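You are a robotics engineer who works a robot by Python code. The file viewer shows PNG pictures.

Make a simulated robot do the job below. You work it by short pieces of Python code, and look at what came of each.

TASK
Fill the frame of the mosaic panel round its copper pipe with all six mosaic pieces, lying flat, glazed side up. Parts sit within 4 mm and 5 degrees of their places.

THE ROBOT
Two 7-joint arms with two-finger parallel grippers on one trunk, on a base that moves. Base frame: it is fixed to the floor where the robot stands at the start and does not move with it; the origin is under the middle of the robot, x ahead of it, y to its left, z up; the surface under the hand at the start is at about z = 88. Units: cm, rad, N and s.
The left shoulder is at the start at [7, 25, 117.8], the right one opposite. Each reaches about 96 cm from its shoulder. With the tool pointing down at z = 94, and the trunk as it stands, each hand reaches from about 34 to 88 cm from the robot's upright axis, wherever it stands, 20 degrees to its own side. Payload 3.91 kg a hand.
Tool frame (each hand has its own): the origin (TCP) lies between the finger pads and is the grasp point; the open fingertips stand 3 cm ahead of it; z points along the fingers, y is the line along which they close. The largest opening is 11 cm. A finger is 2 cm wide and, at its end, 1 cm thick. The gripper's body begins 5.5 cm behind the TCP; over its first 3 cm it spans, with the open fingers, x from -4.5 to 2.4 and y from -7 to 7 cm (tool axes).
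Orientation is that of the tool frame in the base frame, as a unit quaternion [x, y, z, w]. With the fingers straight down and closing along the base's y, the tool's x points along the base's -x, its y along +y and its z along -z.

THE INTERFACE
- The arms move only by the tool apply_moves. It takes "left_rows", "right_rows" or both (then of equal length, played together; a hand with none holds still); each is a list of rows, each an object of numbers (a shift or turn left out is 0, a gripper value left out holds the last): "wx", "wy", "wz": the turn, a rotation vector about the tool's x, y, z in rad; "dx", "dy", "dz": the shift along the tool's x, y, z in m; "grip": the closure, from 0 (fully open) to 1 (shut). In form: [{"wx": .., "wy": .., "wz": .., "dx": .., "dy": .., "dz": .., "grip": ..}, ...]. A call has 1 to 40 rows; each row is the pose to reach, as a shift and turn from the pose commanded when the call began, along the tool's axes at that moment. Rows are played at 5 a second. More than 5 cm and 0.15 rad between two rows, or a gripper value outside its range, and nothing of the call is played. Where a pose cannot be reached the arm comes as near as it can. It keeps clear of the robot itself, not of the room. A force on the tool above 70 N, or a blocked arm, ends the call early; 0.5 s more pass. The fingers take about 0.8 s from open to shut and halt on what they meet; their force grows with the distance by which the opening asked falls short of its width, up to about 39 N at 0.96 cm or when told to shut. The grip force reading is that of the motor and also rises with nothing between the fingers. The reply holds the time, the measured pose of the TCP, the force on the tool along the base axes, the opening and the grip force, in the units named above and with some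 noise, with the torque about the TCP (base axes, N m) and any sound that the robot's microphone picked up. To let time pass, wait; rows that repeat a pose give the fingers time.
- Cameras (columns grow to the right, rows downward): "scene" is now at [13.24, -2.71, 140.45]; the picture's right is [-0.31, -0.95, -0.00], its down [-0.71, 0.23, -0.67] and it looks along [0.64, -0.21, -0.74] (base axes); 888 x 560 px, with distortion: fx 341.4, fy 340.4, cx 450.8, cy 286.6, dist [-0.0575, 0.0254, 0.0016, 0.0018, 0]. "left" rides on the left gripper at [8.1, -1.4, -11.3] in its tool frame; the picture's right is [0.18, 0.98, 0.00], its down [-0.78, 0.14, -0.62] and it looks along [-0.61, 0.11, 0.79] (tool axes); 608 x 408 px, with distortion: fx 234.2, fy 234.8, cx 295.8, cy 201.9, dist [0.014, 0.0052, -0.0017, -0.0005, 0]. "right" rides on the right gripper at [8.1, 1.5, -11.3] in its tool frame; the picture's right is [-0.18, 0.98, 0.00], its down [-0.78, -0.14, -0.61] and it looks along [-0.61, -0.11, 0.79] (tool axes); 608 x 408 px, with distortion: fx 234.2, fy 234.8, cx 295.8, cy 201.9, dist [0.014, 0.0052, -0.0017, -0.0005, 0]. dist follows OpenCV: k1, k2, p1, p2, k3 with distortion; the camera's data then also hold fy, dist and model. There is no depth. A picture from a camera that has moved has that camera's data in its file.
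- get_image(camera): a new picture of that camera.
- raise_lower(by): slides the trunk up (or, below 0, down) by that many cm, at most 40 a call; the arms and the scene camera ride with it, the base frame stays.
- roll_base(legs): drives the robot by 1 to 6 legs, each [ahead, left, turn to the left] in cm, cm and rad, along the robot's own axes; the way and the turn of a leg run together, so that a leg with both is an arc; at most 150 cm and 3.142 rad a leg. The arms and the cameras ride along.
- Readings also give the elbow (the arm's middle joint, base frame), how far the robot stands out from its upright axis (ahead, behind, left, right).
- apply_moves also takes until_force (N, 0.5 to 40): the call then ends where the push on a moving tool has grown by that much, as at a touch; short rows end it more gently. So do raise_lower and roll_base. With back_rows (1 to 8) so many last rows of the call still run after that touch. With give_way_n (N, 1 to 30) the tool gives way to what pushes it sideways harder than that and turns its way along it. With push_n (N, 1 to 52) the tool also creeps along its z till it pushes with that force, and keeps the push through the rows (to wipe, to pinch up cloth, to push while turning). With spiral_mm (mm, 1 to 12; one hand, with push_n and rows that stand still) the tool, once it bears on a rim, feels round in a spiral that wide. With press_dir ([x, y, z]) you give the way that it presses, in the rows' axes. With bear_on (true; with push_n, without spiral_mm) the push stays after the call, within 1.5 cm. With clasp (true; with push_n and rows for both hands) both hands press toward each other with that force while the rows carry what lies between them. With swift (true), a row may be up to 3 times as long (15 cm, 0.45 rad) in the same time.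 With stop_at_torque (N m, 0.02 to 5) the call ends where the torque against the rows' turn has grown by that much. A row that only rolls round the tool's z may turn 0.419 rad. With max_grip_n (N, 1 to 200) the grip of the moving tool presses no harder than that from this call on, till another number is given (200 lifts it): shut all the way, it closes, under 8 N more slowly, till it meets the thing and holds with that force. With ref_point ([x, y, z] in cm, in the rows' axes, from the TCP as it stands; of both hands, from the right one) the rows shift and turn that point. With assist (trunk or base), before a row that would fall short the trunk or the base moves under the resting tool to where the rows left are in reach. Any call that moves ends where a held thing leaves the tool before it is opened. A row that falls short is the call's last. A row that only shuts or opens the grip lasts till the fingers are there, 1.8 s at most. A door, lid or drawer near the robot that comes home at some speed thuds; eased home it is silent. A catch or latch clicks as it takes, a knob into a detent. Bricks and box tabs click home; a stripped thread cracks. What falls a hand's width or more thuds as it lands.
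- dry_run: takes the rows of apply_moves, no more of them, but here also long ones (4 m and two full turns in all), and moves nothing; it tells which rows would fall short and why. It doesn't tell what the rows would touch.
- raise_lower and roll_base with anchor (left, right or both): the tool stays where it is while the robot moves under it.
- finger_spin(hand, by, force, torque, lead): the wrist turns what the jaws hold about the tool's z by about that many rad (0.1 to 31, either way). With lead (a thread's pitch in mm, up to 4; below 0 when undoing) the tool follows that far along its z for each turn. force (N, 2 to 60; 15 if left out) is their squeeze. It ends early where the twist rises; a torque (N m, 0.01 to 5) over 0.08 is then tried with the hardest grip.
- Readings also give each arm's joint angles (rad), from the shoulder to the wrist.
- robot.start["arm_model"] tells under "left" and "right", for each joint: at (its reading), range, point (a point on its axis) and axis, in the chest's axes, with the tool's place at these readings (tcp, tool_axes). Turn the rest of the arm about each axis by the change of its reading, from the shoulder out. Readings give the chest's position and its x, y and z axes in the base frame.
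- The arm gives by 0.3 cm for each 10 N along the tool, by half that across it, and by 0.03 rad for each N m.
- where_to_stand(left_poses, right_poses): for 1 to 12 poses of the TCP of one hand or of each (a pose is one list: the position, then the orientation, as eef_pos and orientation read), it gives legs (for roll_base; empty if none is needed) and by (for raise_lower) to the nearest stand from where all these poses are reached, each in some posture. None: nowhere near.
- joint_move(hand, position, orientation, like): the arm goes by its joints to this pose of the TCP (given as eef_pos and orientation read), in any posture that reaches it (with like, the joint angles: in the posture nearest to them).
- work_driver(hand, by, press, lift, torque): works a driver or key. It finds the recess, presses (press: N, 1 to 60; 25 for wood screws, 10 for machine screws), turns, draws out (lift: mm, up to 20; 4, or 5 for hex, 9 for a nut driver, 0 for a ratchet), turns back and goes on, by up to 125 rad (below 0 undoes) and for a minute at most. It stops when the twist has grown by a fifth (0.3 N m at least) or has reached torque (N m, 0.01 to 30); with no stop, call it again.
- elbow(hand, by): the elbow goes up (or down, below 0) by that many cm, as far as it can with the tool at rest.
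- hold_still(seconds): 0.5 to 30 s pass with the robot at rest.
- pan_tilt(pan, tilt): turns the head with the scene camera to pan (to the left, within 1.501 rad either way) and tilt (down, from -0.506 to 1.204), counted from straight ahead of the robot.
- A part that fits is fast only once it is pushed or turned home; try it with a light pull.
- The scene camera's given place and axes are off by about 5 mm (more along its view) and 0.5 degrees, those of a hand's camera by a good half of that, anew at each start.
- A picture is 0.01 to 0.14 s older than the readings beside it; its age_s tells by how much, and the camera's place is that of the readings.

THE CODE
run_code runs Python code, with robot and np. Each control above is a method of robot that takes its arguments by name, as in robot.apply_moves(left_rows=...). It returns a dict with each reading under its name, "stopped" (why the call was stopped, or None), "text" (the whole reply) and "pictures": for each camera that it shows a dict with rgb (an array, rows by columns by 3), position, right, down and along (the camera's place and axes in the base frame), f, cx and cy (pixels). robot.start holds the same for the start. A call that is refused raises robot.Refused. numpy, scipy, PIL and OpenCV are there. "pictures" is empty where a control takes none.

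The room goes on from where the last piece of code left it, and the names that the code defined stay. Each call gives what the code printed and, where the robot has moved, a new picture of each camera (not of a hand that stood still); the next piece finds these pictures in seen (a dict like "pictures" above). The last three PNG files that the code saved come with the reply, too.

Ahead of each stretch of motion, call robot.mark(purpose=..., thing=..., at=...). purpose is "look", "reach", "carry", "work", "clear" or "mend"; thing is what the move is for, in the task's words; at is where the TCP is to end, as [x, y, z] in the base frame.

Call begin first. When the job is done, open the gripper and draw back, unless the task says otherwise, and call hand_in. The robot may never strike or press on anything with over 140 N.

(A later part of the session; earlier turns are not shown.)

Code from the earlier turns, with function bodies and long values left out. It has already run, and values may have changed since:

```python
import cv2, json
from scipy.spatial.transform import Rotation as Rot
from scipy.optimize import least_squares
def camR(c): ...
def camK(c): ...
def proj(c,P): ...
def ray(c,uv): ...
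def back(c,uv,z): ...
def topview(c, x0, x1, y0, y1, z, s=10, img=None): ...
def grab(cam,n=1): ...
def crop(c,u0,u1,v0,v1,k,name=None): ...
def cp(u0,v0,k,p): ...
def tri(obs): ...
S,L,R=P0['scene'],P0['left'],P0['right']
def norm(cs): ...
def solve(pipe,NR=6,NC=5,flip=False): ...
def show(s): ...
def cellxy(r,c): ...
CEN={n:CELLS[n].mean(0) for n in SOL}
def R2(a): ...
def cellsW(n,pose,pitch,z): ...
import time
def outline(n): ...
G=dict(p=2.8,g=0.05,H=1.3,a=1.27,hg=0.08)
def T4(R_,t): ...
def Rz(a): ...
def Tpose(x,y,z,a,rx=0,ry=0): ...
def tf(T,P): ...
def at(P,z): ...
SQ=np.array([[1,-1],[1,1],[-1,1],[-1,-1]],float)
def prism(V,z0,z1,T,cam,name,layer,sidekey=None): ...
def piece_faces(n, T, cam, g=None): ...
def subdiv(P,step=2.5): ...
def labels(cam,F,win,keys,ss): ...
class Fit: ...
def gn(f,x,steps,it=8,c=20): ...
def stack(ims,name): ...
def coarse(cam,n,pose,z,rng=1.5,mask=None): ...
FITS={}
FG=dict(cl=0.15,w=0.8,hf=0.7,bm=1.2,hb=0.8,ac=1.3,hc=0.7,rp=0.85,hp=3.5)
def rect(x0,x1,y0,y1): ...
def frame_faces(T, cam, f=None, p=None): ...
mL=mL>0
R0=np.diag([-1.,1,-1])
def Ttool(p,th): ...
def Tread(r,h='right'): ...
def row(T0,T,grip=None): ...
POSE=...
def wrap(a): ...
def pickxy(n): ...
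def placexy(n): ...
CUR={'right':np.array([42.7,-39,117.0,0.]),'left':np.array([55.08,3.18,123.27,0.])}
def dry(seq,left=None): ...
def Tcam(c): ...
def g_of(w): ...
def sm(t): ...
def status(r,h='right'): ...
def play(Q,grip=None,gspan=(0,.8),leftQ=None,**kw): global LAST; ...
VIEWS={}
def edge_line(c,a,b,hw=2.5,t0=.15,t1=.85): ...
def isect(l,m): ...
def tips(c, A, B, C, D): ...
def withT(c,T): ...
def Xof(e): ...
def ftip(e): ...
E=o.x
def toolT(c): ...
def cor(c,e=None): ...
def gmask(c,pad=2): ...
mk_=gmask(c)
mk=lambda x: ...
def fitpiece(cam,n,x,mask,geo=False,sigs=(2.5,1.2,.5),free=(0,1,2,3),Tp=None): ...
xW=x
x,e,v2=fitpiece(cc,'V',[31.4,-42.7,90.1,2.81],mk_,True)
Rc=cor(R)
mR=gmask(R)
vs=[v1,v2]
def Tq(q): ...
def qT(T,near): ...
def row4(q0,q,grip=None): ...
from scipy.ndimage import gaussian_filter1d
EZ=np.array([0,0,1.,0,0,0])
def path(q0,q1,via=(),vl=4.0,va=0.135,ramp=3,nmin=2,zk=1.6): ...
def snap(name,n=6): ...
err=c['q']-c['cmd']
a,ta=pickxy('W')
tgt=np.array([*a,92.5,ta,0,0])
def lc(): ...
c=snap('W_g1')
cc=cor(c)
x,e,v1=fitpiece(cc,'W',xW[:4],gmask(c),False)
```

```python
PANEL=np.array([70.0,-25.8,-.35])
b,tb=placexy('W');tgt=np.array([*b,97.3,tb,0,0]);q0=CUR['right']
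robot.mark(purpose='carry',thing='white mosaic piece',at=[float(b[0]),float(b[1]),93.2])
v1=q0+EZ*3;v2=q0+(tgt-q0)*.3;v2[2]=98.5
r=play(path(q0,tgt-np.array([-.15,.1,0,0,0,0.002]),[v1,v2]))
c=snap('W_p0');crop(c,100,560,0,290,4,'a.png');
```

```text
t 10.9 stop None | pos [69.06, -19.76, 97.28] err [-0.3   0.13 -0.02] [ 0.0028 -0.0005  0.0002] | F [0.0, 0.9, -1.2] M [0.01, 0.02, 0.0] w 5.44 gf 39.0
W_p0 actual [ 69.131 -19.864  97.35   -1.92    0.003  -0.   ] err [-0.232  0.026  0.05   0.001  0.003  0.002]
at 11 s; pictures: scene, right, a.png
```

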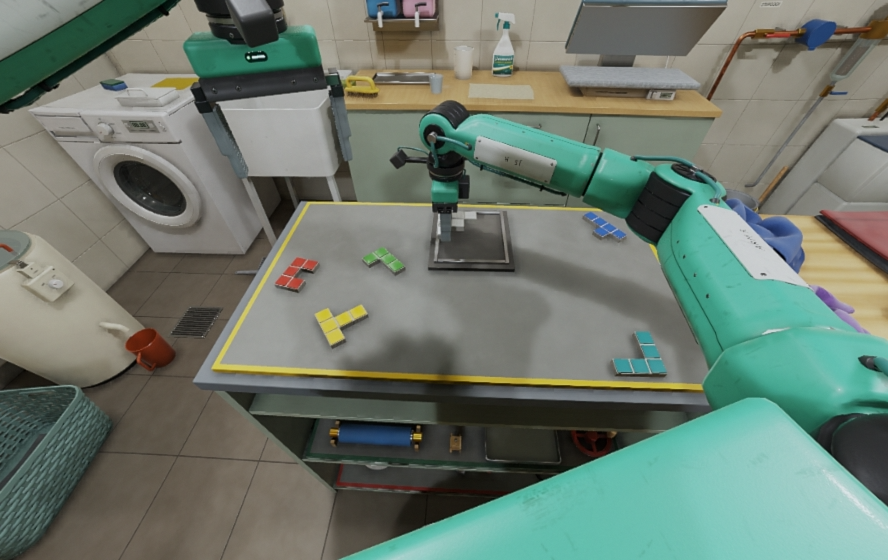

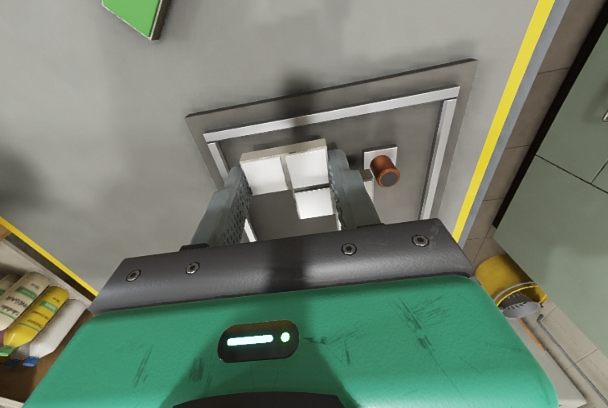

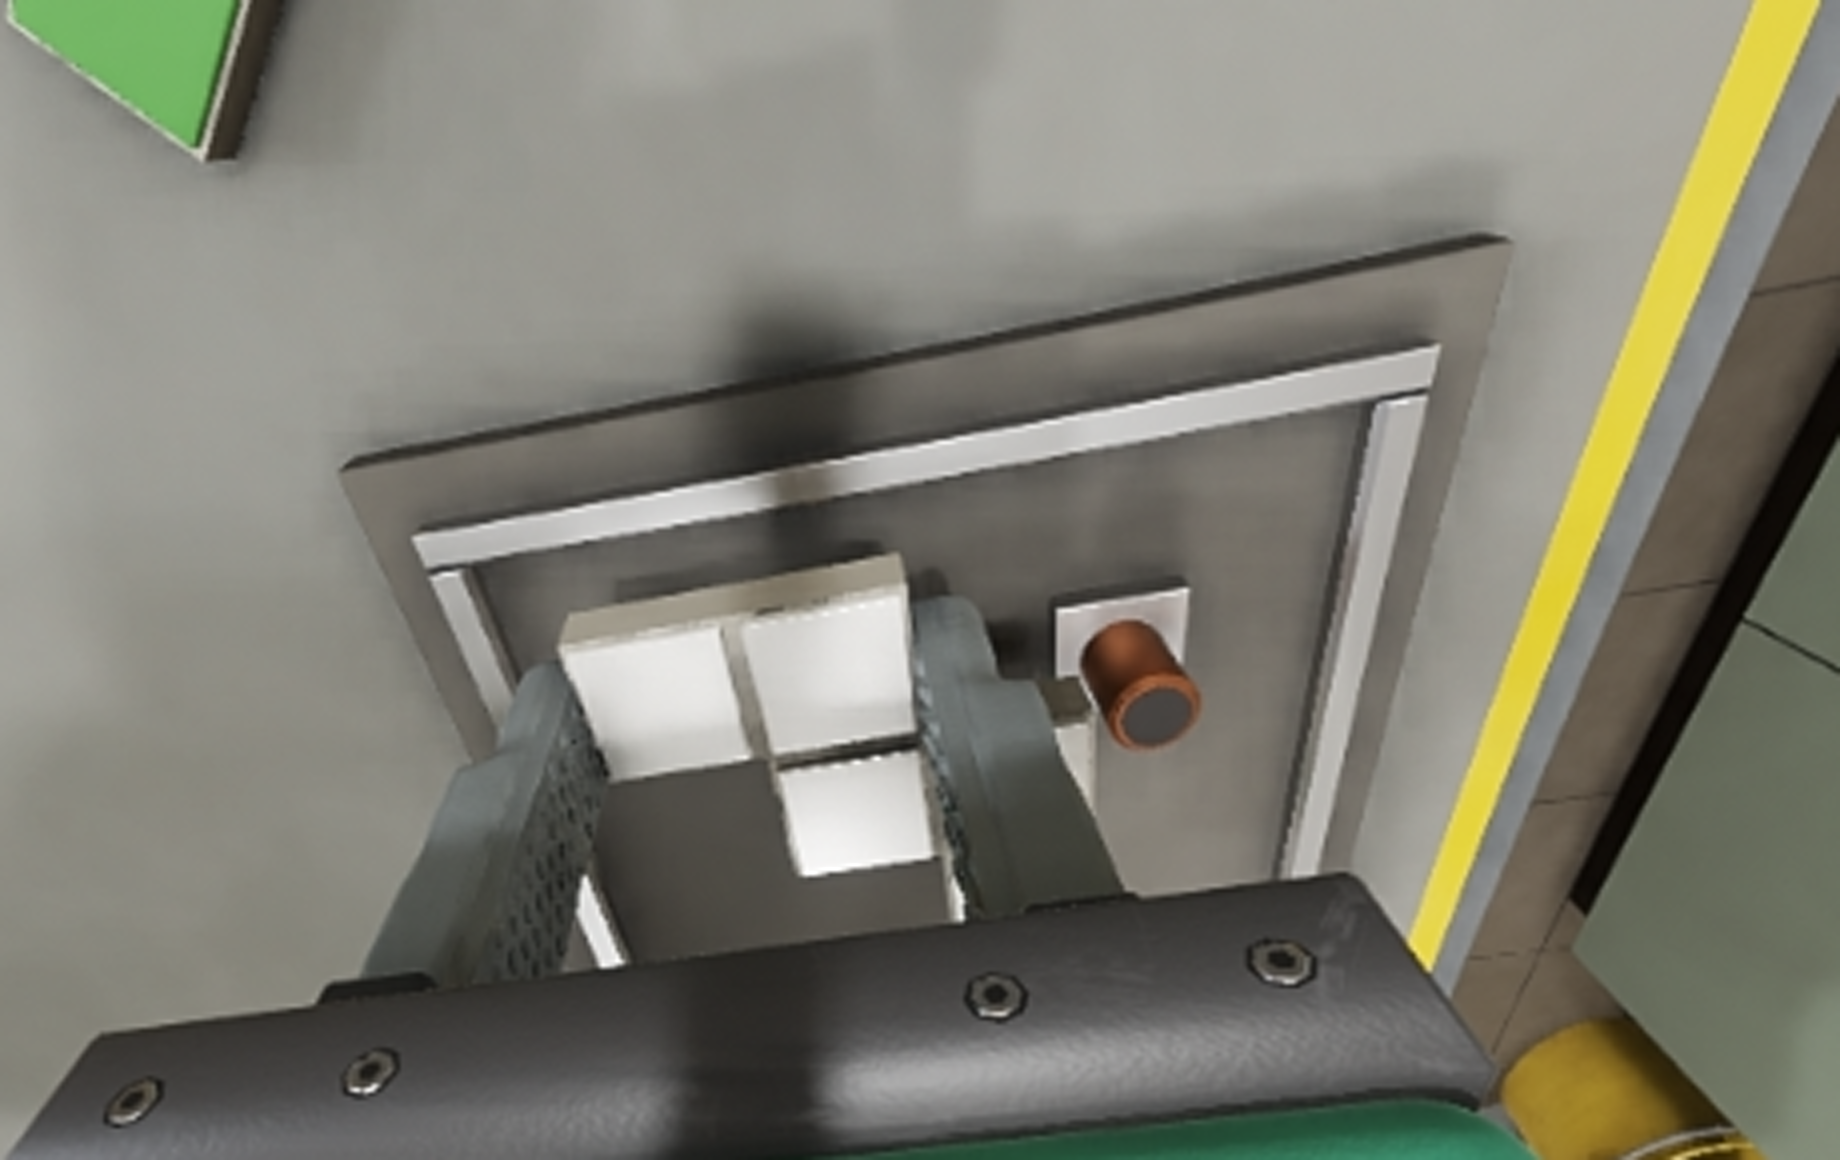

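```python
def _res(s,F,cam=None,full=False):
    lab=labels(cam or s.cam,F,s.win,s.keys,s.ss);K=len(s.keys)
    cov=(np.bincount((s.idx*K+lab).ravel(),minlength=s.h*s.w*K).reshape(s.h,s.w,K)/s.ss**2).astype(np.float32)
    cov=cv2.GaussianBlur(cov,(0,0),s.sig)
    A=cov[s.m].astype(float);A=np.c_[A,A*s.x[:,None],A*s.y[:,None]]
    Y=s.I[s.m].astype(float);reg=np.diag(np.r_[np.full(K,1e-3),np.full(2*K,.05)])
    M=A@np.linalg.solve(A.T@A+reg,A.T@Y)
    def bl(v):
        o=np.zeros((s.h,s.w)+v.shape[1:],np.float32);o[s.m]=v;return cv2.GaussianBlur(o,(0,0),max(3,4*s.sig))[s.m]
    A=A*(bl((Y*M).sum(1))/(bl((M*M).sum(1))+1e-6))[:,None]
    M=A@np.linalg.solve(A.T@A+reg,A.T@Y)
    M=M*(bl(Y*M)/(bl(M*M)+1e-6))
    if full:
        o=np.zeros_like(s.I);o[s.m]=M;return o
    return ((M-Y)*np.sqrt(130*bl(np.ones(len(Y)))/(bl(Y.mean(1))+5))[:,None]).ravel()
Fit.res=_res
def cut(mask,cam,F,pad=2):
    m=np.zeros(mask.shape,np.uint8)
    for f in F: cv2.fillPoly(m,[np.round(proj(cam,f[2])).astype(np.int32)],1)
    return mask&(cv2.dilate(m,np.ones((2*pad+1,2*pad+1),np.uint8))==0)
def fitframe(cam,x,mask,geo=(),sigs=(3,1.2,.5),free=(0,1,2,3)):
    ks=list(FG);x=np.r_[x,np.zeros(6-len(x)),[FG[k] for k in ks]];st=np.array([.03,.03,.04,.003,.004,.004]+[.03]*len(ks))
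    mk=lambda x:frame_faces(Tpose(*x[:6]),cam,dict(zip(ks,x[6:])))
    for sg in sigs:
        fr=[i for i in free if sg<1 or i<4]+([6+ks.index(k) for k in geo] if sg<1 else [])
        ft=Fit(cam,mk(x),mask,sig=sg,ss=6 if sg<1 else 3,margin=4 if sg<1 else 8,band=3 if sg<1 else 8)
        def f(y):
            z=x.copy();z[fr]=y;return ft.res(mk(z))
        x[fr],e=gn(f,x[fr],st[fr]*max(1,sg*1.5),10)
    return x,e,ft.vis(mk(x),2)
t0=time.time()
cc=cor(c);F0=T4(R0,[0,0,0])   # upright tool frame = Tt@F0
g1=cor(VIEWS['W_g1']);Ph=np.linalg.inv(g1['Tt']@F0)@Tpose(*x[:4]);h0=[*Ph[:3,3],np.arctan2(Ph[1,0],Ph[0,0])];print(np.round(h0,3))
xh,e,v1=fitpiece(cc,'W',h0,gmask(c,0),True,Tp=cc['Tt']@F0,sigs=(1,.5));print(xh.round(3),e)
mf=cut(gmask(c),cc,piece_faces('W',cc['Tt']@F0@Tpose(*xh[:6]),cc))
FG.update(w=.7,cl=.2,ac=1.35,rp=.8,hp=3.3)
xf,e,v2=fitframe(cc,[70,-25.8,90.7,-.35],mf,geo=[k for k in FG if k!='cl']);print(xf[:6].round(3),dict(zip(FG,xf[6:].round(3).tolist())),e)
stack([v1,v2],'a.png');print(time.time()-t0)
```

```text
[ 1.936  1.94  -2.056  1.581]
[ 1.872  1.975 -1.962  1.587  0.     0.     0.049  1.211  1.218  0.231] 11.612298630831212
[ 70.002 -26.084  90.947  -0.352   0.      0.   ] {'cl': 0.2, 'w': 0.644, 'hf': 0.698, 'bm': 1.205, 'hb': 0.903, 'ac': 1.313, 'hc': 0.665, 'rp': 0.843, 'hp': 3.331} 9.986424036541564
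8.876343965530396
at 11 s; pictures: a.png
```

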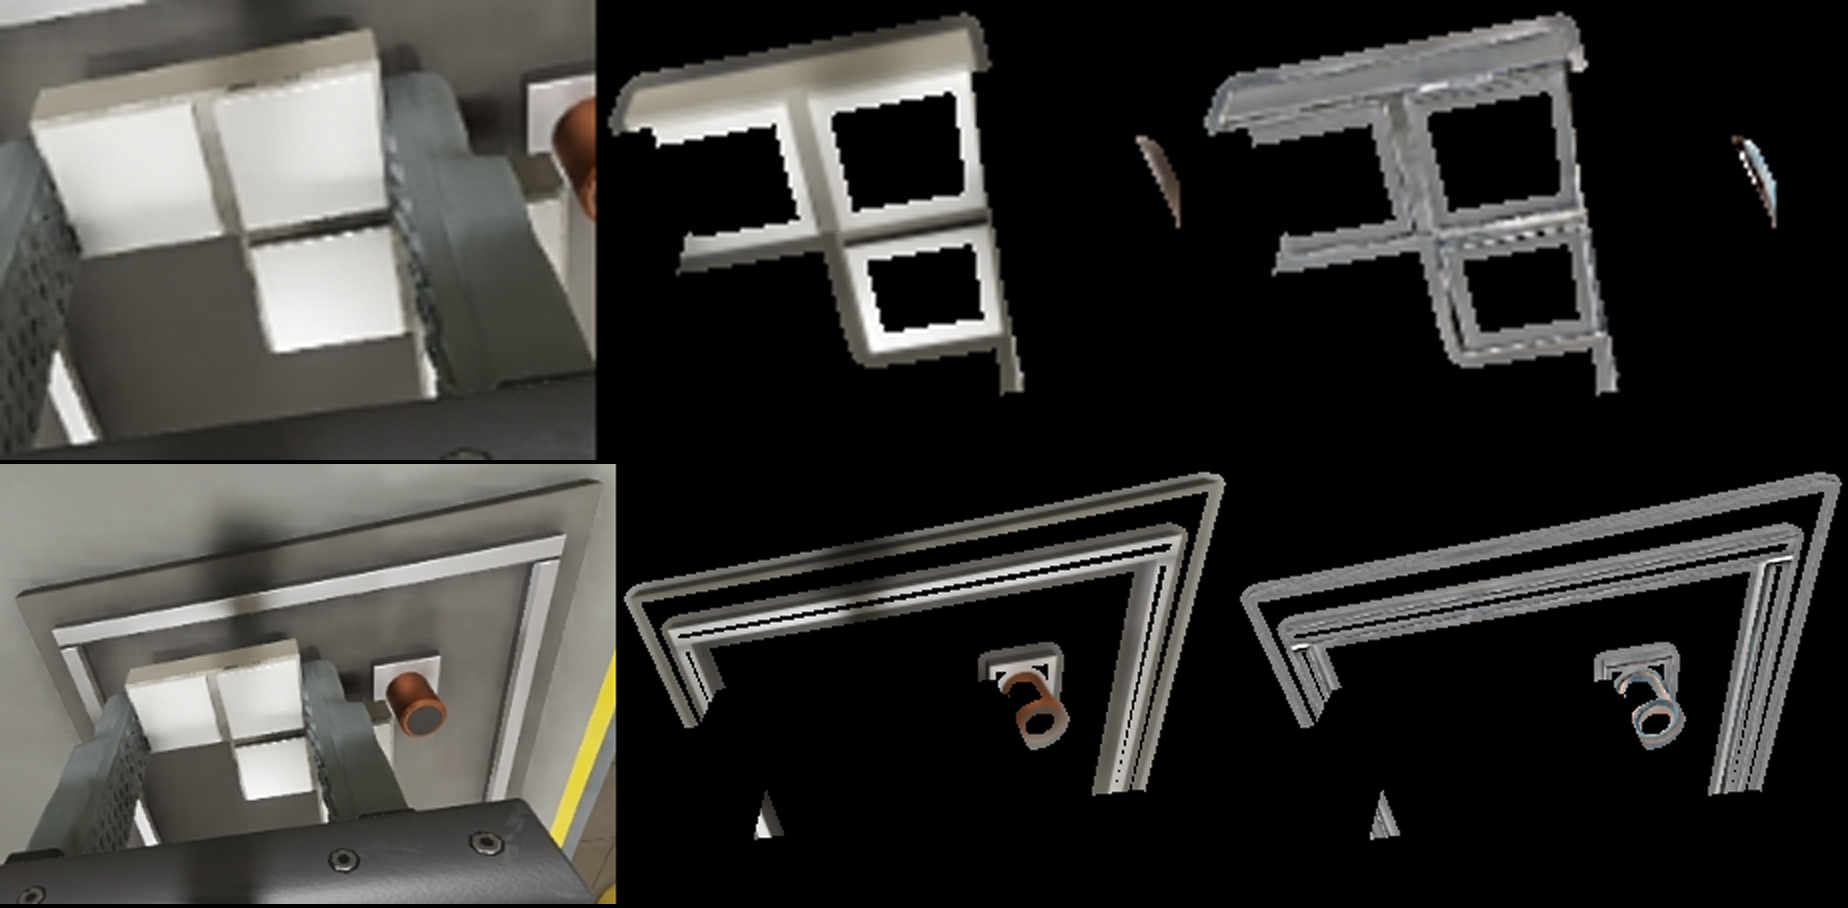

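```python
FG.update(dict(zip(FG,xf[6:].tolist())))
for cl in(.1,.2,.3,.4):
    FG['cl']=cl;sc=(8.4+cl+.65)/(8.6+.65);P_=cc['position'];Tf=Tpose(*xf[:6]);pl=tf(Tf,[0,7.2,0]);pl=P_+(pl-P_)*sc;ce=pl-Tf[:3,1]*(7+cl)
    x2,e,v2=fitframe(cc,[*ce,xf[3]],mf,geo=list(FG),sigs=(.5,),free=range(6));print(x2[:6].round(4),dict(zip(FG,x2[6:].round(3).tolist())),e)
stack([crop(c,350,490,50,200,9),],'a.png');crop(c,175,275,95,200,10,'b.png');crop(c,90,190,0,50,12,'c.png');
```

```text
[ 70.0227 -25.9571  91.07    -0.3511   0.0037  -0.0015] {'cl': 0.124, 'w': 0.643, 'hf': 0.691, 'bm': 1.195, 'hb': 0.881, 'ac': 1.286, 'hc': 0.69, 'rp': 0.812, 'hp': 3.27} 9.86301910837417
[ 70.0078 -26.0788  90.9522  -0.352    0.0009   0.0013] {'cl': 0.196, 'w': 0.646, 'hf': 0.698, 'bm': 1.203, 'hb': 0.899, 'ac': 1.312, 'hc': 0.662, 'rp': 0.839, 'hp': 3.335} 9.819560036027655
[ 70.0195 -26.2049  90.8217  -0.3547   0.0012   0.0125] {'cl': 0.261, 'w': 0.655, 'hf': 0.691, 'bm': 1.214, 'hb': 0.921, 'ac': 1.333, 'hc': 0.636, 'rp': 0.849, 'hp': 3.303} 9.837968531257017
[ 70.0236 -26.1945  90.8462  -0.3556  -0.0012   0.0139] {'cl': 0.253, 'w': 0.658, 'hf': 0.693, 'bm': 1.214, 'hb': 0.905, 'ac': 1.321, 'hc': 0.614, 'rp': 0.84, 'hp': 3.146} 9.927929691391235
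at 11 s; pictures: a.png, b.png, c.png
```

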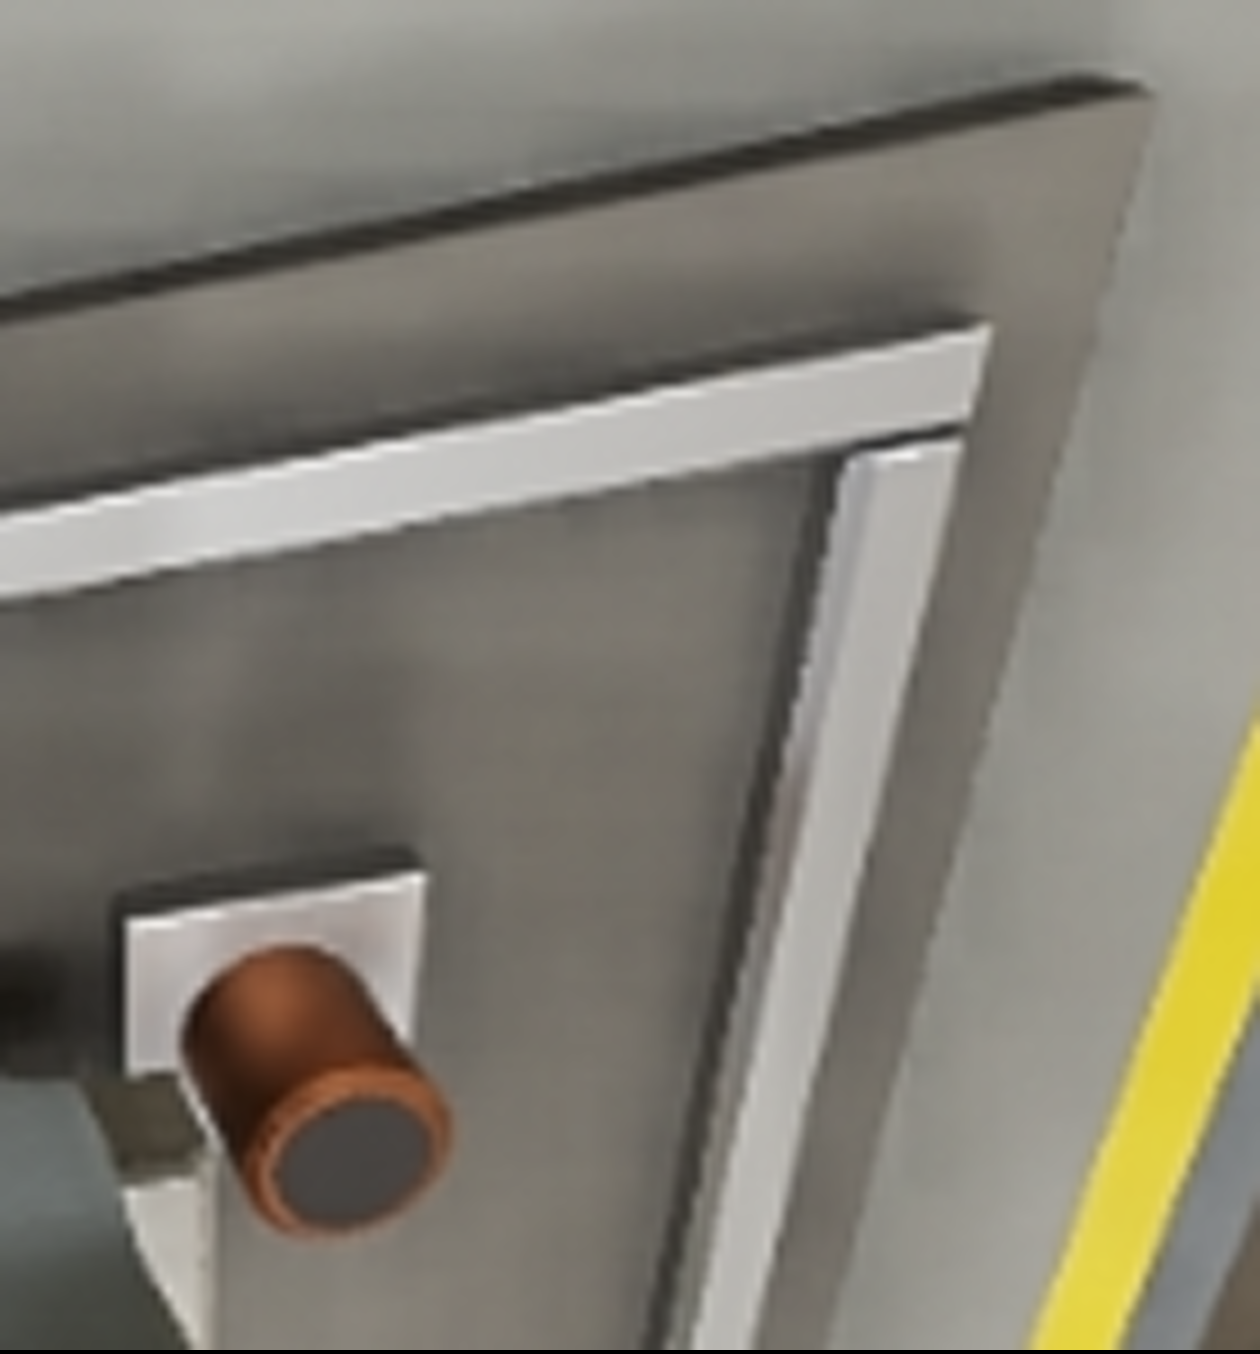

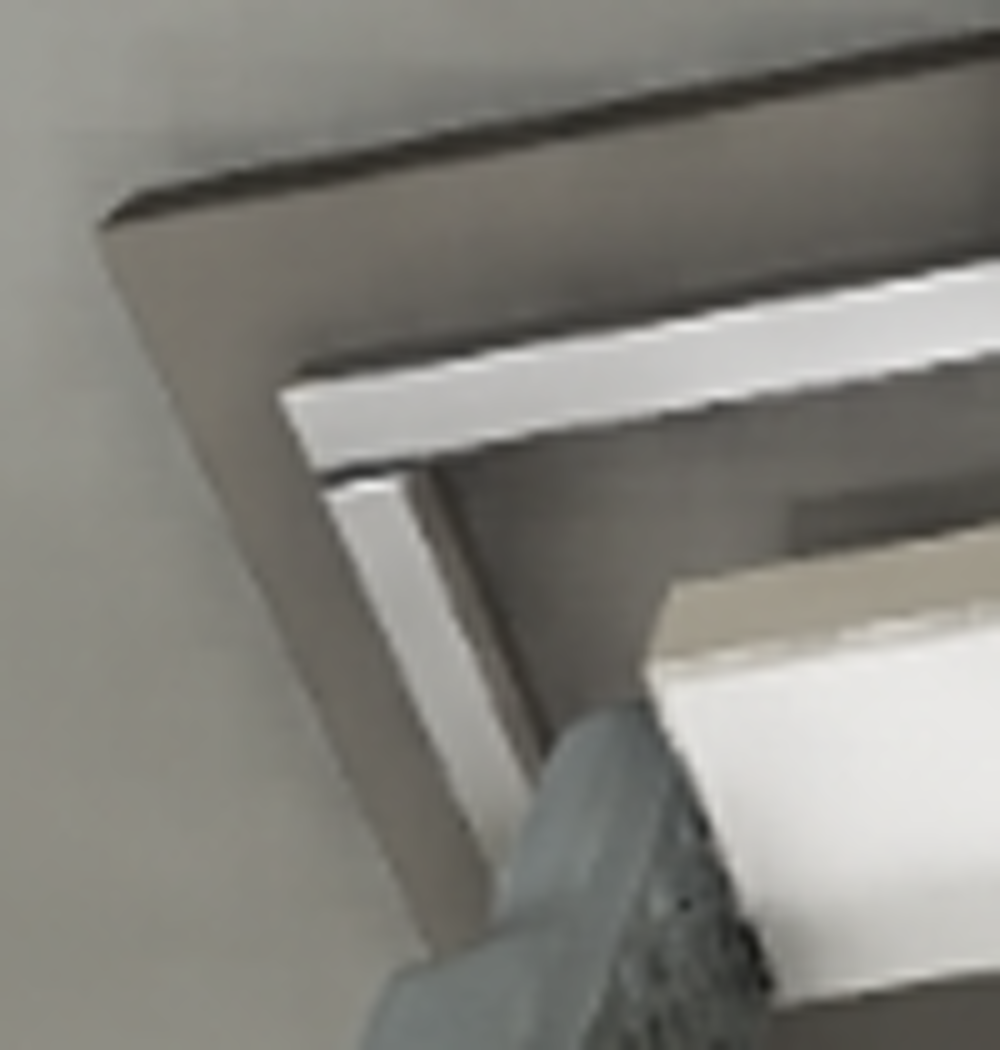

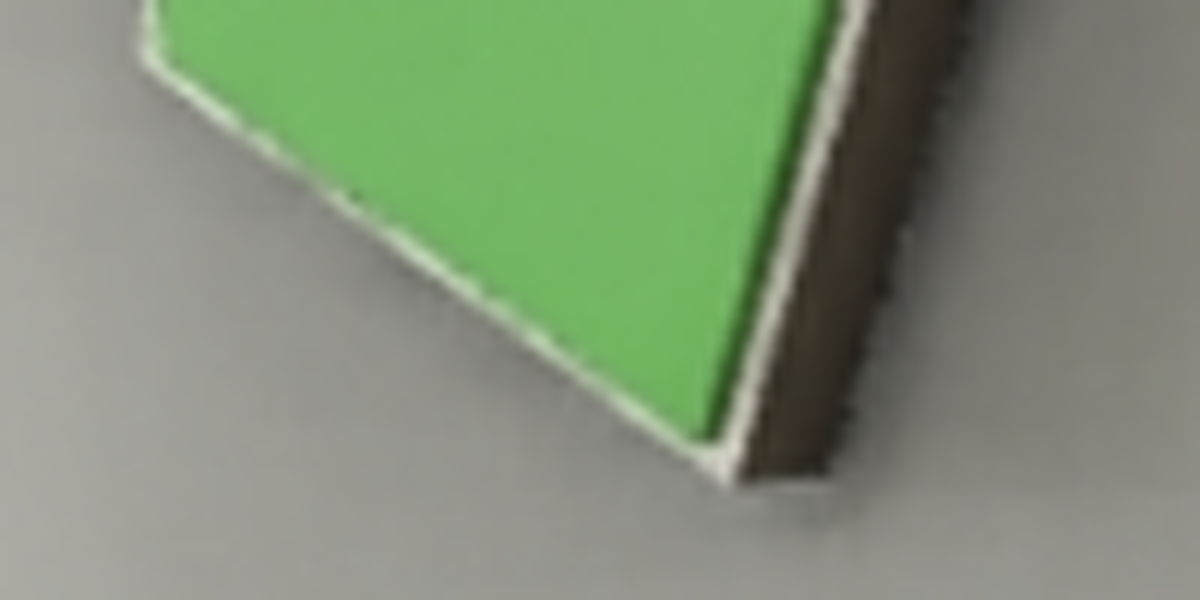

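```python
FG=dict(cl=0.05,ch=.2,hv=.35,w=0.62,hf=0.7,bm=1.2,hb=0.9,ac=1.32,hc=0.68,rp=0.83,hp=3.3,cx=0.,cy=0.,dy=0.)
def frame_faces(T,cam,f=None,p=None):
    f=f or FG;p=p or G['p'];ix=3*p+f['cl'];iy=2.5*p+f['cl']+f['dy'];tx=ix+f['ch'];ty=iy+f['ch'];ox=tx+f['w'];oy=ty+f['w'];hf=f['hf'];zv=-hf+f['hv']
    F=prism(rect(-ox-f['bm'],ox+f['bm'],-oy-f['bm'],oy+f['bm']),-hf-f['hb'],-hf,T,cam,'B',0)
    F+=prism(rect(-ox,ox,-oy,oy),-hf,0,T,cam,'Fo',2)[:-1]
    F.append((2.5,'floor',tf(T,at(rect(-ix,ix,-iy,iy),-hf))))
    F+=prism(rect(-ix,ix,-iy,iy)[::-1],-hf,zv,T,cam,'Fi',3)[:-1]
    cl=tf(np.linalg.inv(T),cam['position'])
    for s in(-1,1):
        F.append((3.2,f'Fcy{s}',tf(T,[[-ox,s*iy,zv],[ox,s*iy,zv],[ox,s*ty,0],[-ox,s*ty,0]])))
        F.append((3.6,f'Fcx{s}',tf(T,[[s*ix,-iy,zv],[s*ix,iy,zv],[s*tx,iy,0],[s*tx,-iy,0]])))
        if s*cl[1]>iy:
            for k in(-1,1):F.append((3.4,'Fe',tf(T,[[k*ix,s*iy,zv],[k*ox,s*iy,zv],[k*ox,s*iy,0],[k*tx,s*iy,0]])))
    for i,r in enumerate([rect(tx,ox,-iy,iy),rect(-ox,-tx,-iy,iy),rect(-ox,ox,ty,oy),rect(-ox,ox,-oy,-ty)]):
        F.append((4,f'Ft{i}',tf(T,at(r,0))))
    c=cellxy(1,1)*p+[f['cx'],f['cy']]
    F+=prism(c+SQ*f['ac'],-hf,-hf+f['hc'],T,cam,'C',5)
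    an=np.linspace(0,2*np.pi,17)[:-1]
    return F+prism(c+f['rp']*np.c_[np.cos(an),np.sin(an)],-hf+f['hc'],-hf+f['hp'],T,cam,'P',20,sidekey='Ps')
def nopipe(m,cam,T): return cut(m,cam,[f for f in frame_faces(T,cam) if f[1][0]=='P'],2)
mf2=nopipe(mf,cc,Tpose(*xf[:6]))
geo=['ch','hv','w','hf','bm','hb','ac','hc','cx','cy']
for fr in [range(4),range(6)]:
    x2,e,v2=fitframe(cc,xf[:4]+[0,-.08,-.06,0],mf2,geo=geo,sigs=(.7,.5,.45),free=fr);print(x2[:6].round(4),dict(zip(FG,x2[6:].round(3).tolist())),e)
vs=[v2]
for cn,cam,m in[('S',S,np.ones((560,888),bool)),('L',L,mL)]:
    x0=FITS[cn,'F'][:4];I=cam['rgb'].astype(int);m=m&(cv2.dilate(((I[...,1]-I[...,2])>25).astype(np.uint8),np.ones((3,3),np.uint8))==0)
    x3,e,v=fitframe(cam,x0,nopipe(m,cam,Tpose(*x0)),geo=['ac','cx','cy','dy','ch','hb'],sigs=(1,.5,.4),free=range(6));print(x3[:6].round(4),dict(zip(FG,x3[6:].round(3).tolist())),e);vs.append(v)
stack(vs,'a.png')
```

```text
[ 70.0304 -25.992   91.0505  -0.3518   0.       0.    ] {'cl': 0.05, 'ch': 0.128, 'hv': 0.449, 'w': 0.604, 'hf': 0.682, 'bm': 1.198, 'hb': 0.912, 'ac': 1.295, 'hc': 0.627, 'rp': 0.83, 'hp': 3.3, 'cx': -0.015, 'cy': -0.025, 'dy': 0.0} 6.4551612266749
[ 70.04   -26.0355  91.0204  -0.3537  -0.       0.0072] {'cl': 0.05, 'ch': 0.115, 'hv': 0.486, 'w': 0.645, 'hf': 0.672, 'bm': 1.205, 'hb': 0.905, 'ac': 1.3, 'hc': 0.622, 'rp': 0.83, 'hp': 3.3, 'cx': -0.027, 'cy': -0.014, 'dy': 0.0} 6.594095698434728
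[ 69.9627 -25.7939  90.8209  -0.3446  -0.0021  -0.0013] {'cl': 0.05, 'ch': 0.174, 'hv': 0.35, 'w': 0.62, 'hf': 0.7, 'bm': 1.2, 'hb': 0.868, 'ac': 1.293, 'hc': 0.68, 'rp': 0.83, 'hp': 3.3, 'cx': -0.082, 'cy': 0.052, 'dy': 0.004} 6.596936383651044
[ 70.2874 -26.7021  90.5752  -0.3579  -0.0065  -0.0079] {'cl': 0.05, 'ch': 0.116, 'hv': 0.35, 'w': 0.62, 'hf': 0.7, 'bm': 1.2, 'hb': 0.938, 'ac': 1.29, 'hc': 0.68, 'rp': 0.83, 'hp': 3.3, 'cx': 0.152, 'cy': 0.065, 'dy': 0.118} 7.248771067010242
at 11 s; pictures: a.png
```

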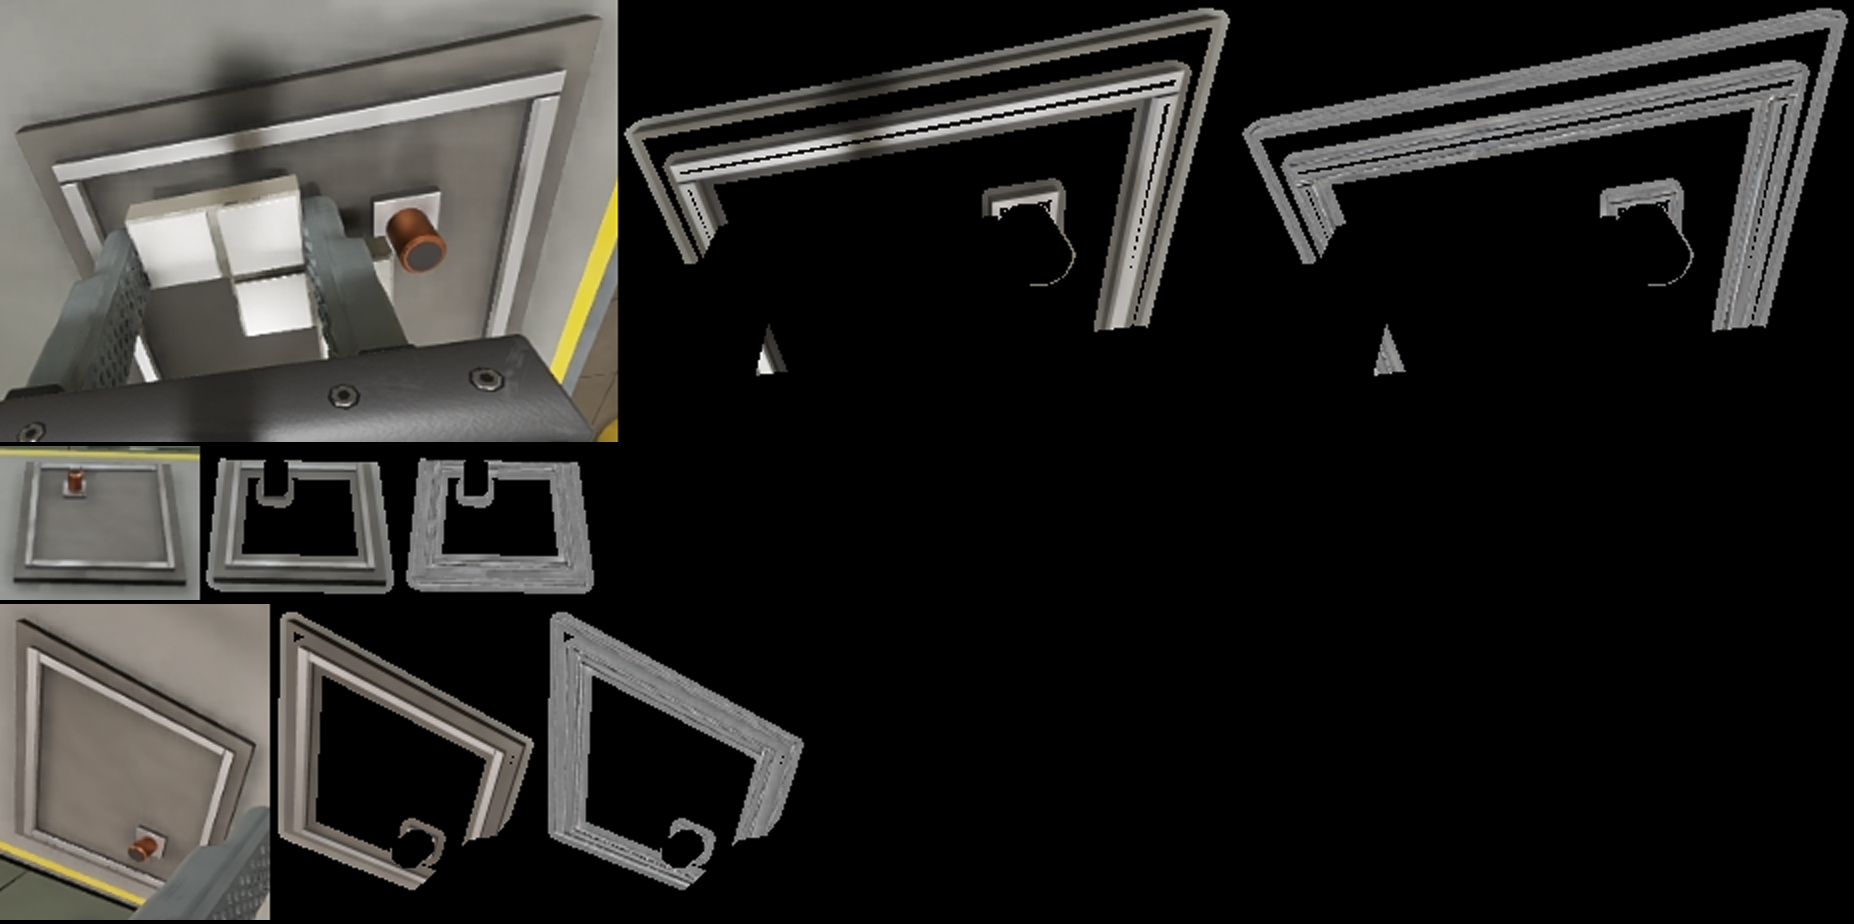

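```python
FG.update(cl=.09,ch=.13,hv=.45,w=.61,hf=.69,bm=1.2,hb=.91,ac=1.3,hc=.64)
ct=withT(R,Xof(E))
def onx(uv,x):
    d=ray(ct,uv)[0];return ct['position']+d*(x-ct['position'][0])/d[0]
for p in[(918,603),(958,596),(975,608),(997,675),(1035,683),(1056,728),(1122,892),(553,664),(527,672),(492,760),(457,772),(425,840),(362,975)]:
    print(p,onx(cp(100,0,4,p),1.0).round(2))
crop(c,225,385,125,240,10,'a.png');
```

```text
(918, 603) [1.  2.9 2.8]
(958, 596) [1.   3.54 2.81]
(975, 608) [1.   3.73 2.31]
(997, 675) [1.   3.7  0.28]
(1035, 683) [ 1.    4.14 -0.08]
(1056, 728) [ 1.    4.17 -1.18]
(1122, 892) [ 1.    4.14 -4.15]
(553, 664) [ 1.   -3.17  2.8 ]
(527, 672) [ 1.   -3.6   2.67]
(492, 760) [ 1.   -3.56  0.12]
(457, 772) [ 1.   -4.04 -0.05]
(425, 840) [ 1.   -4.04 -1.57]
(362, 975) [ 1.   -4.04 -3.9 ]
at 11 s; pictures: a.png
```

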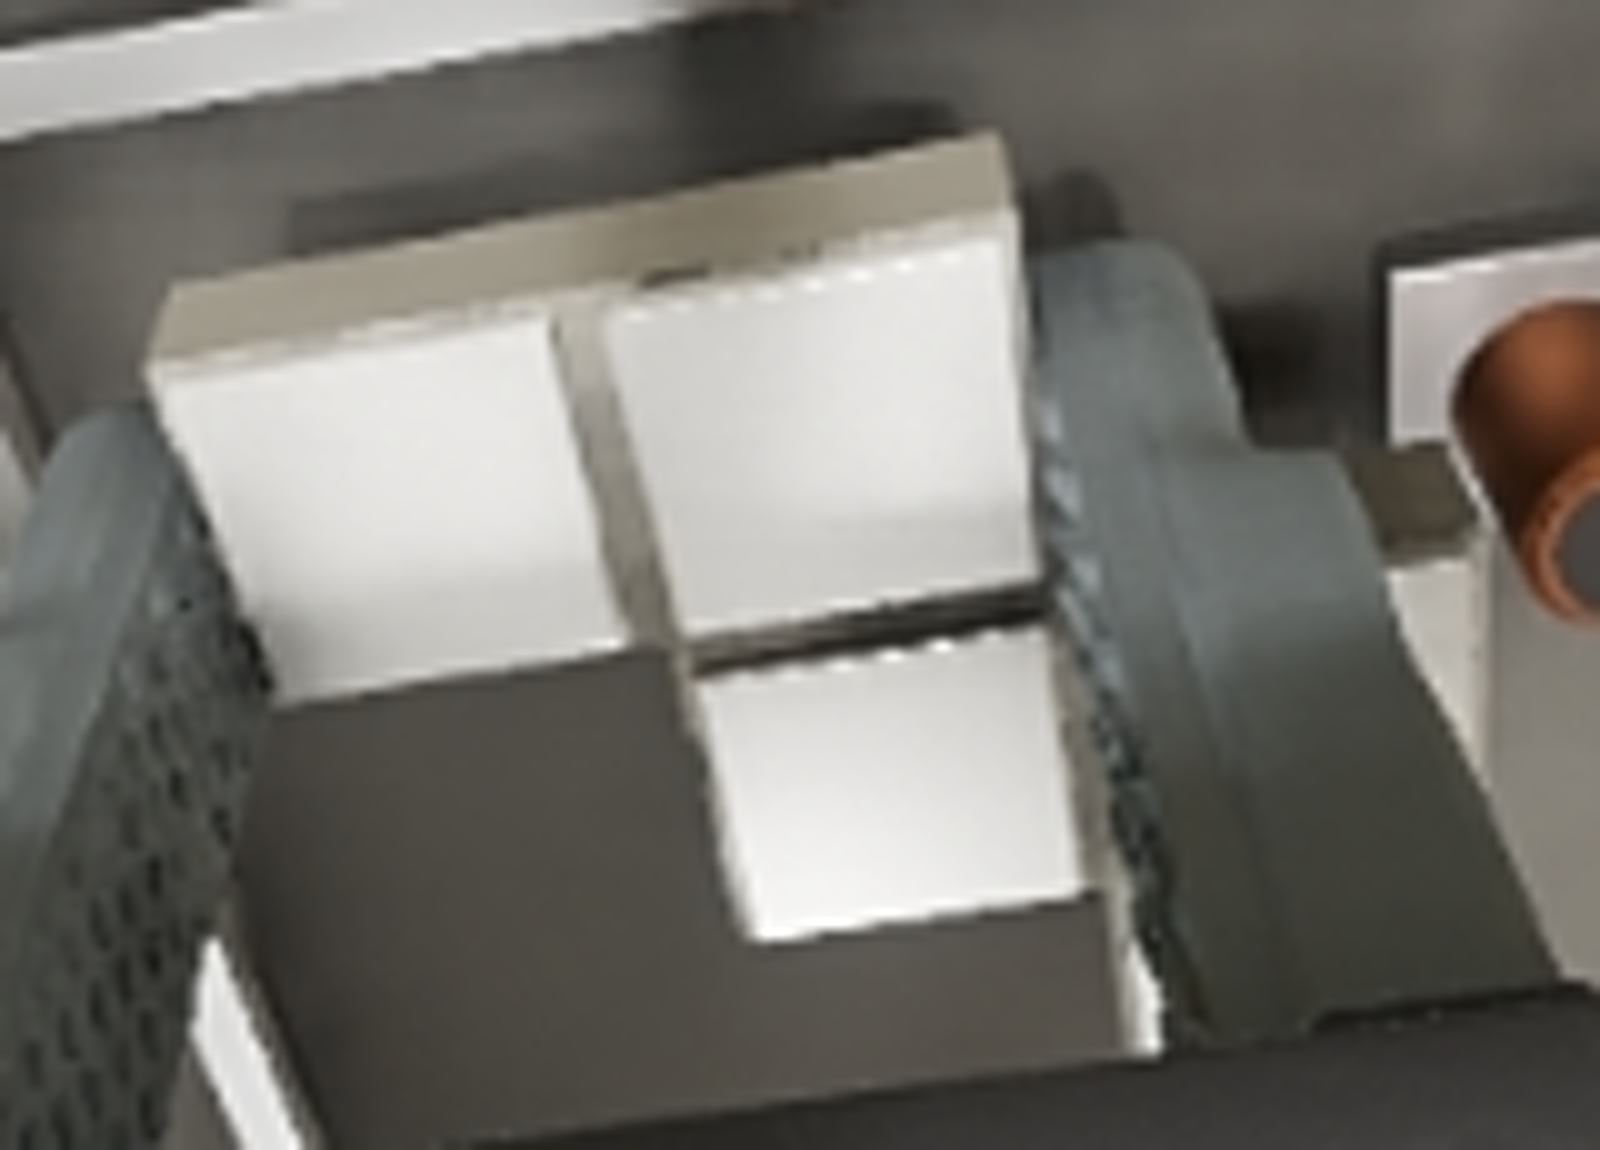

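```python
def gmask(c,pad=2,ztop=None):
    m=np.zeros((408,608),np.uint8);ct=withT(R,Xof(E));w=c['w']/2
    cv2.fillPoly(m,[np.array([[0,408],[60,325],[86,312],[122,257],[438,216],[476,268],[476,280],[560,395],[560,408]])],1)
    if c['w']>8: cv2.fillPoly(m,[np.array([[86,305],[120,252],[465,211],[493,265],[486,282]])],1)
    for s in(-1,1):
        for (xw,th,z0,z1) in[(1.0,1.0,3.0,0),(1.03,1.47,.1,-7)]:
            P=[[x,s*y,(ztop if (ztop and z==3 and (y==w or x<0)) else z)] for x in(-xw,xw) for y in(w,w+.3,w+th) for z in(z0,z1)]
            cv2.fillPoly(m,[cv2.convexHull(np.round(proj(ct,P)).astype(np.int32))],1)
    m=cv2.dilate(m,np.ones((2*pad+1,2*pad+1),np.uint8));m[:2]=1;m[:,:2]=1;m[:,-2:]=1
    return m==0
cen=CEN['W']
def mp(r,c_,sx,sy,kind,g,a,hg,H):
    h={'g':a,'t':1.4-g,'b':1.4-g}[kind];z={'g':0,'t':-hg,'b':-H}[kind]
    return [*((cellxy(r,c_)-cen)*2.8+[sx*h,sy*h]),z]
obs=[((4,0,-1,1,'b'),(175,287)),((3,0,1,1,'b'),(997,130)),((4,0,-1,1,'t'),(146,367)),((3,0,1,1,'t'),(1015,207)),
((4,0,-1,1,'g'),(160,382)),((4,0,1,1,'g'),(548,318)),((4,0,1,-1,'g'),(630,645)),((4,0,-1,-1,'g'),(275,708)),
((3,0,-1,1,'g'),(607,312)),((3,0,1,1,'g'),(1002,240)),((3,0,1,-1,'g'),(1038,578)),((3,0,-1,-1,'g'),(682,637)),
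((3,1,-1,1,'g'),(697,685)),((3,1,1,1,'g'),(1047,625)),((3,1,1,-1,'g'),(1082,890)),((3,1,-1,-1,'g'),(756,942)),((2,1,1,1,'t'),(1490,535)),((2,1,1,1,'g'),(1470,560))]
UV=np.array([cp(225,125,10,p) for _,p in obs])
for st in(.001,.05):
    f=lambda x:np.r_[(proj(ct,tf(F0@Tpose(*x[:6]),[mp(*k,*x[6:]) for k,_ in obs]))-UV).ravel()/.3,x[4:6]/st]
    o=least_squares(f,[1.9,1.96,-2,1.57,0,0,.05,1.24,.14,1.2]);print(o.x.round(3),np.sqrt(np.mean(o.fun**2))*.3,np.sqrt(np.diag(np.linalg.inv(o.jac.T@o.jac))).round(3))
for fr in(range(4),range(6)):
    xh,e,v1=fitpiece(cc,'W',o.x[:4],nopipe(gmask(c,1,2.1),cc,Tpose(*x2[:4])),True,Tp=cc['Tt']@F0,sigs=(.7,.5,.45),free=fr);print(xh.round(3),e)
stack([v1],'a.png')
```

```text
[ 1.884  1.969 -1.963  1.578 -0.     0.     0.075  1.214  0.119  1.264] 0.3393536476639574 [0.023 0.006 0.034 0.002 0.001 0.001 0.01  0.006 0.025 0.033]
[ 1.882  1.968 -1.955  1.574 -0.011  0.014  0.078  1.209  0.099  1.278] 0.31345056045122416 [0.025 0.007 0.036 0.003 0.007 0.006 0.011 0.006 0.028 0.034]
[ 1.903  1.966 -2.004  1.584  0.     0.     0.058  1.251  1.223  0.194] 10.75154166146326
[ 1.706  1.996 -1.738  1.57   0.027  0.024  0.14   1.259  1.221  0.217] 10.383548487246061
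at 11 s; pictures: a.png
```

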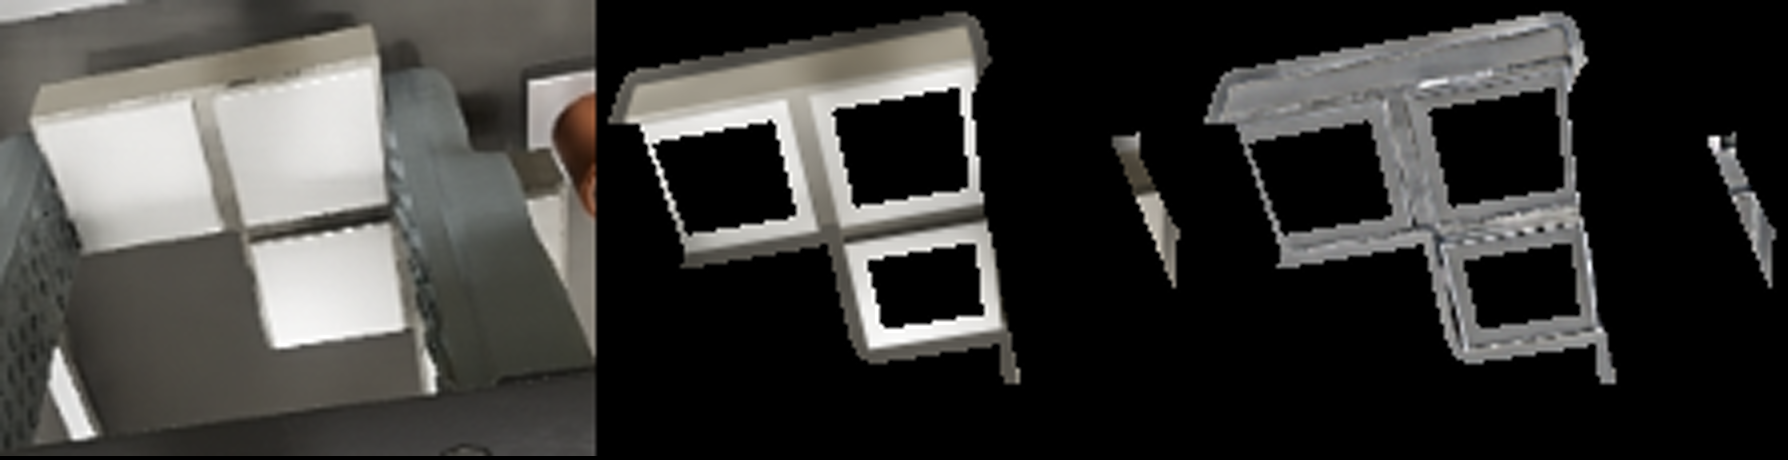

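```python
G.update(H=1.25,a=1.22,hg=.16,g=.07)
HAND=np.array([1.885,1.968,-1.965,1.579,0,0])
FR=np.array([70.03,-26.02,91.0,-.352])
PLACED={}   # pose in the frame's axes
def Tnom(n,d=(0,0,0),h=0.): return Tpose(*(CEN[n]*G['p']+d[:2]),-FG['hf']+G['H']+h,d[2])
def rel(n,T): return np.r_[T[:2,3]-CEN[n]*G['p'],T[2,3]+FG['hf']-G['H'],np.arctan2(T[1,0],T[0,0]),T[2,1],-T[2,0]]
def measure(c,n=None,sigs=(2,1,.5),free=range(4),geo=()):
    global FR
    cc=cor(c);m=gmask(c);Tf=Tpose(*FR)
    if n: Th=cc['Tt']@F0@Tpose(*HAND);m=cut(m,cc,piece_faces(n,Th,cc))
    for sg in ([sigs[:-1],sigs[-1:]] if len(sigs)>1 else [sigs]):
        Tf=Tpose(*FR);m2=nopipe(m,cc,Tf)
        for k,T in PLACED.items(): m2=cut(m2,cc,piece_faces(k,Tf@T,cc),1)
        x,e,v=fitframe(cc,FR,m2,sigs=sg,free=free,geo=geo);FR=x[:4].copy()
    c['FR']=x[:6].copy();print('frame',x[:6].round(4),round(e,2),{k:round(float(x[6+list(FG).index(k)]),3) for k in geo})
    if n: print('piece off nominal',rel(n,np.linalg.inv(Tpose(*x[:6]))@Th).round(3))
    return v
def aim(c,n,d,h):
    T=Tpose(*FR)@Tnom(n,np.array(d),h)@np.linalg.inv(F0@Tpose(*HAND))
    return c['cmd']+qT(T,c['cmd'][3])-c['q']
measure(c,'W');PANEL=FR[[0,1,3]]
DW=(0,0.04,0);q=aim(c,'W',DW,1.0);print(q-CUR['right'])
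r=play(path(CUR['right'],q,vl=2))
c=snap('W_p1');v=measure(c,'W');stack([v,crop(c,130,530,20,240,4)],'a.png')
```

```text
frame [ 70.0126 -26.0612  90.9669  -0.3518   0.       0.    ] 6.71 {}
piece off nominal [-0.152  0.279  3.852  0.011  0.002  0.001]
[ 0.08658907 -0.25895481 -2.8577805  -0.01092368 -0.002532    0.00002127]
t 12.5 stop None | pos [69.21, -20.04, 94.38] err [-0.24  0.11 -0.06] [ 0.0006 -0.0044  0.0027] | F [0.2, -1.9, -0.8] M [0.03, 0.0, -0.02] w 5.44 gf 39.0
W_p1 actual [ 69.196 -20.203  94.385  -1.928   0.001  -0.005] err [-0.254 -0.054 -0.057  0.004  0.003 -0.003]
frame [ 70.0107 -26.1244  90.9037  -0.3519   0.       0.    ] 6.81 {}
piece off nominal [ 0.001  0.027  0.96   0.003  0.002 -0.004]
at 12 s; pictures: scene, right
```

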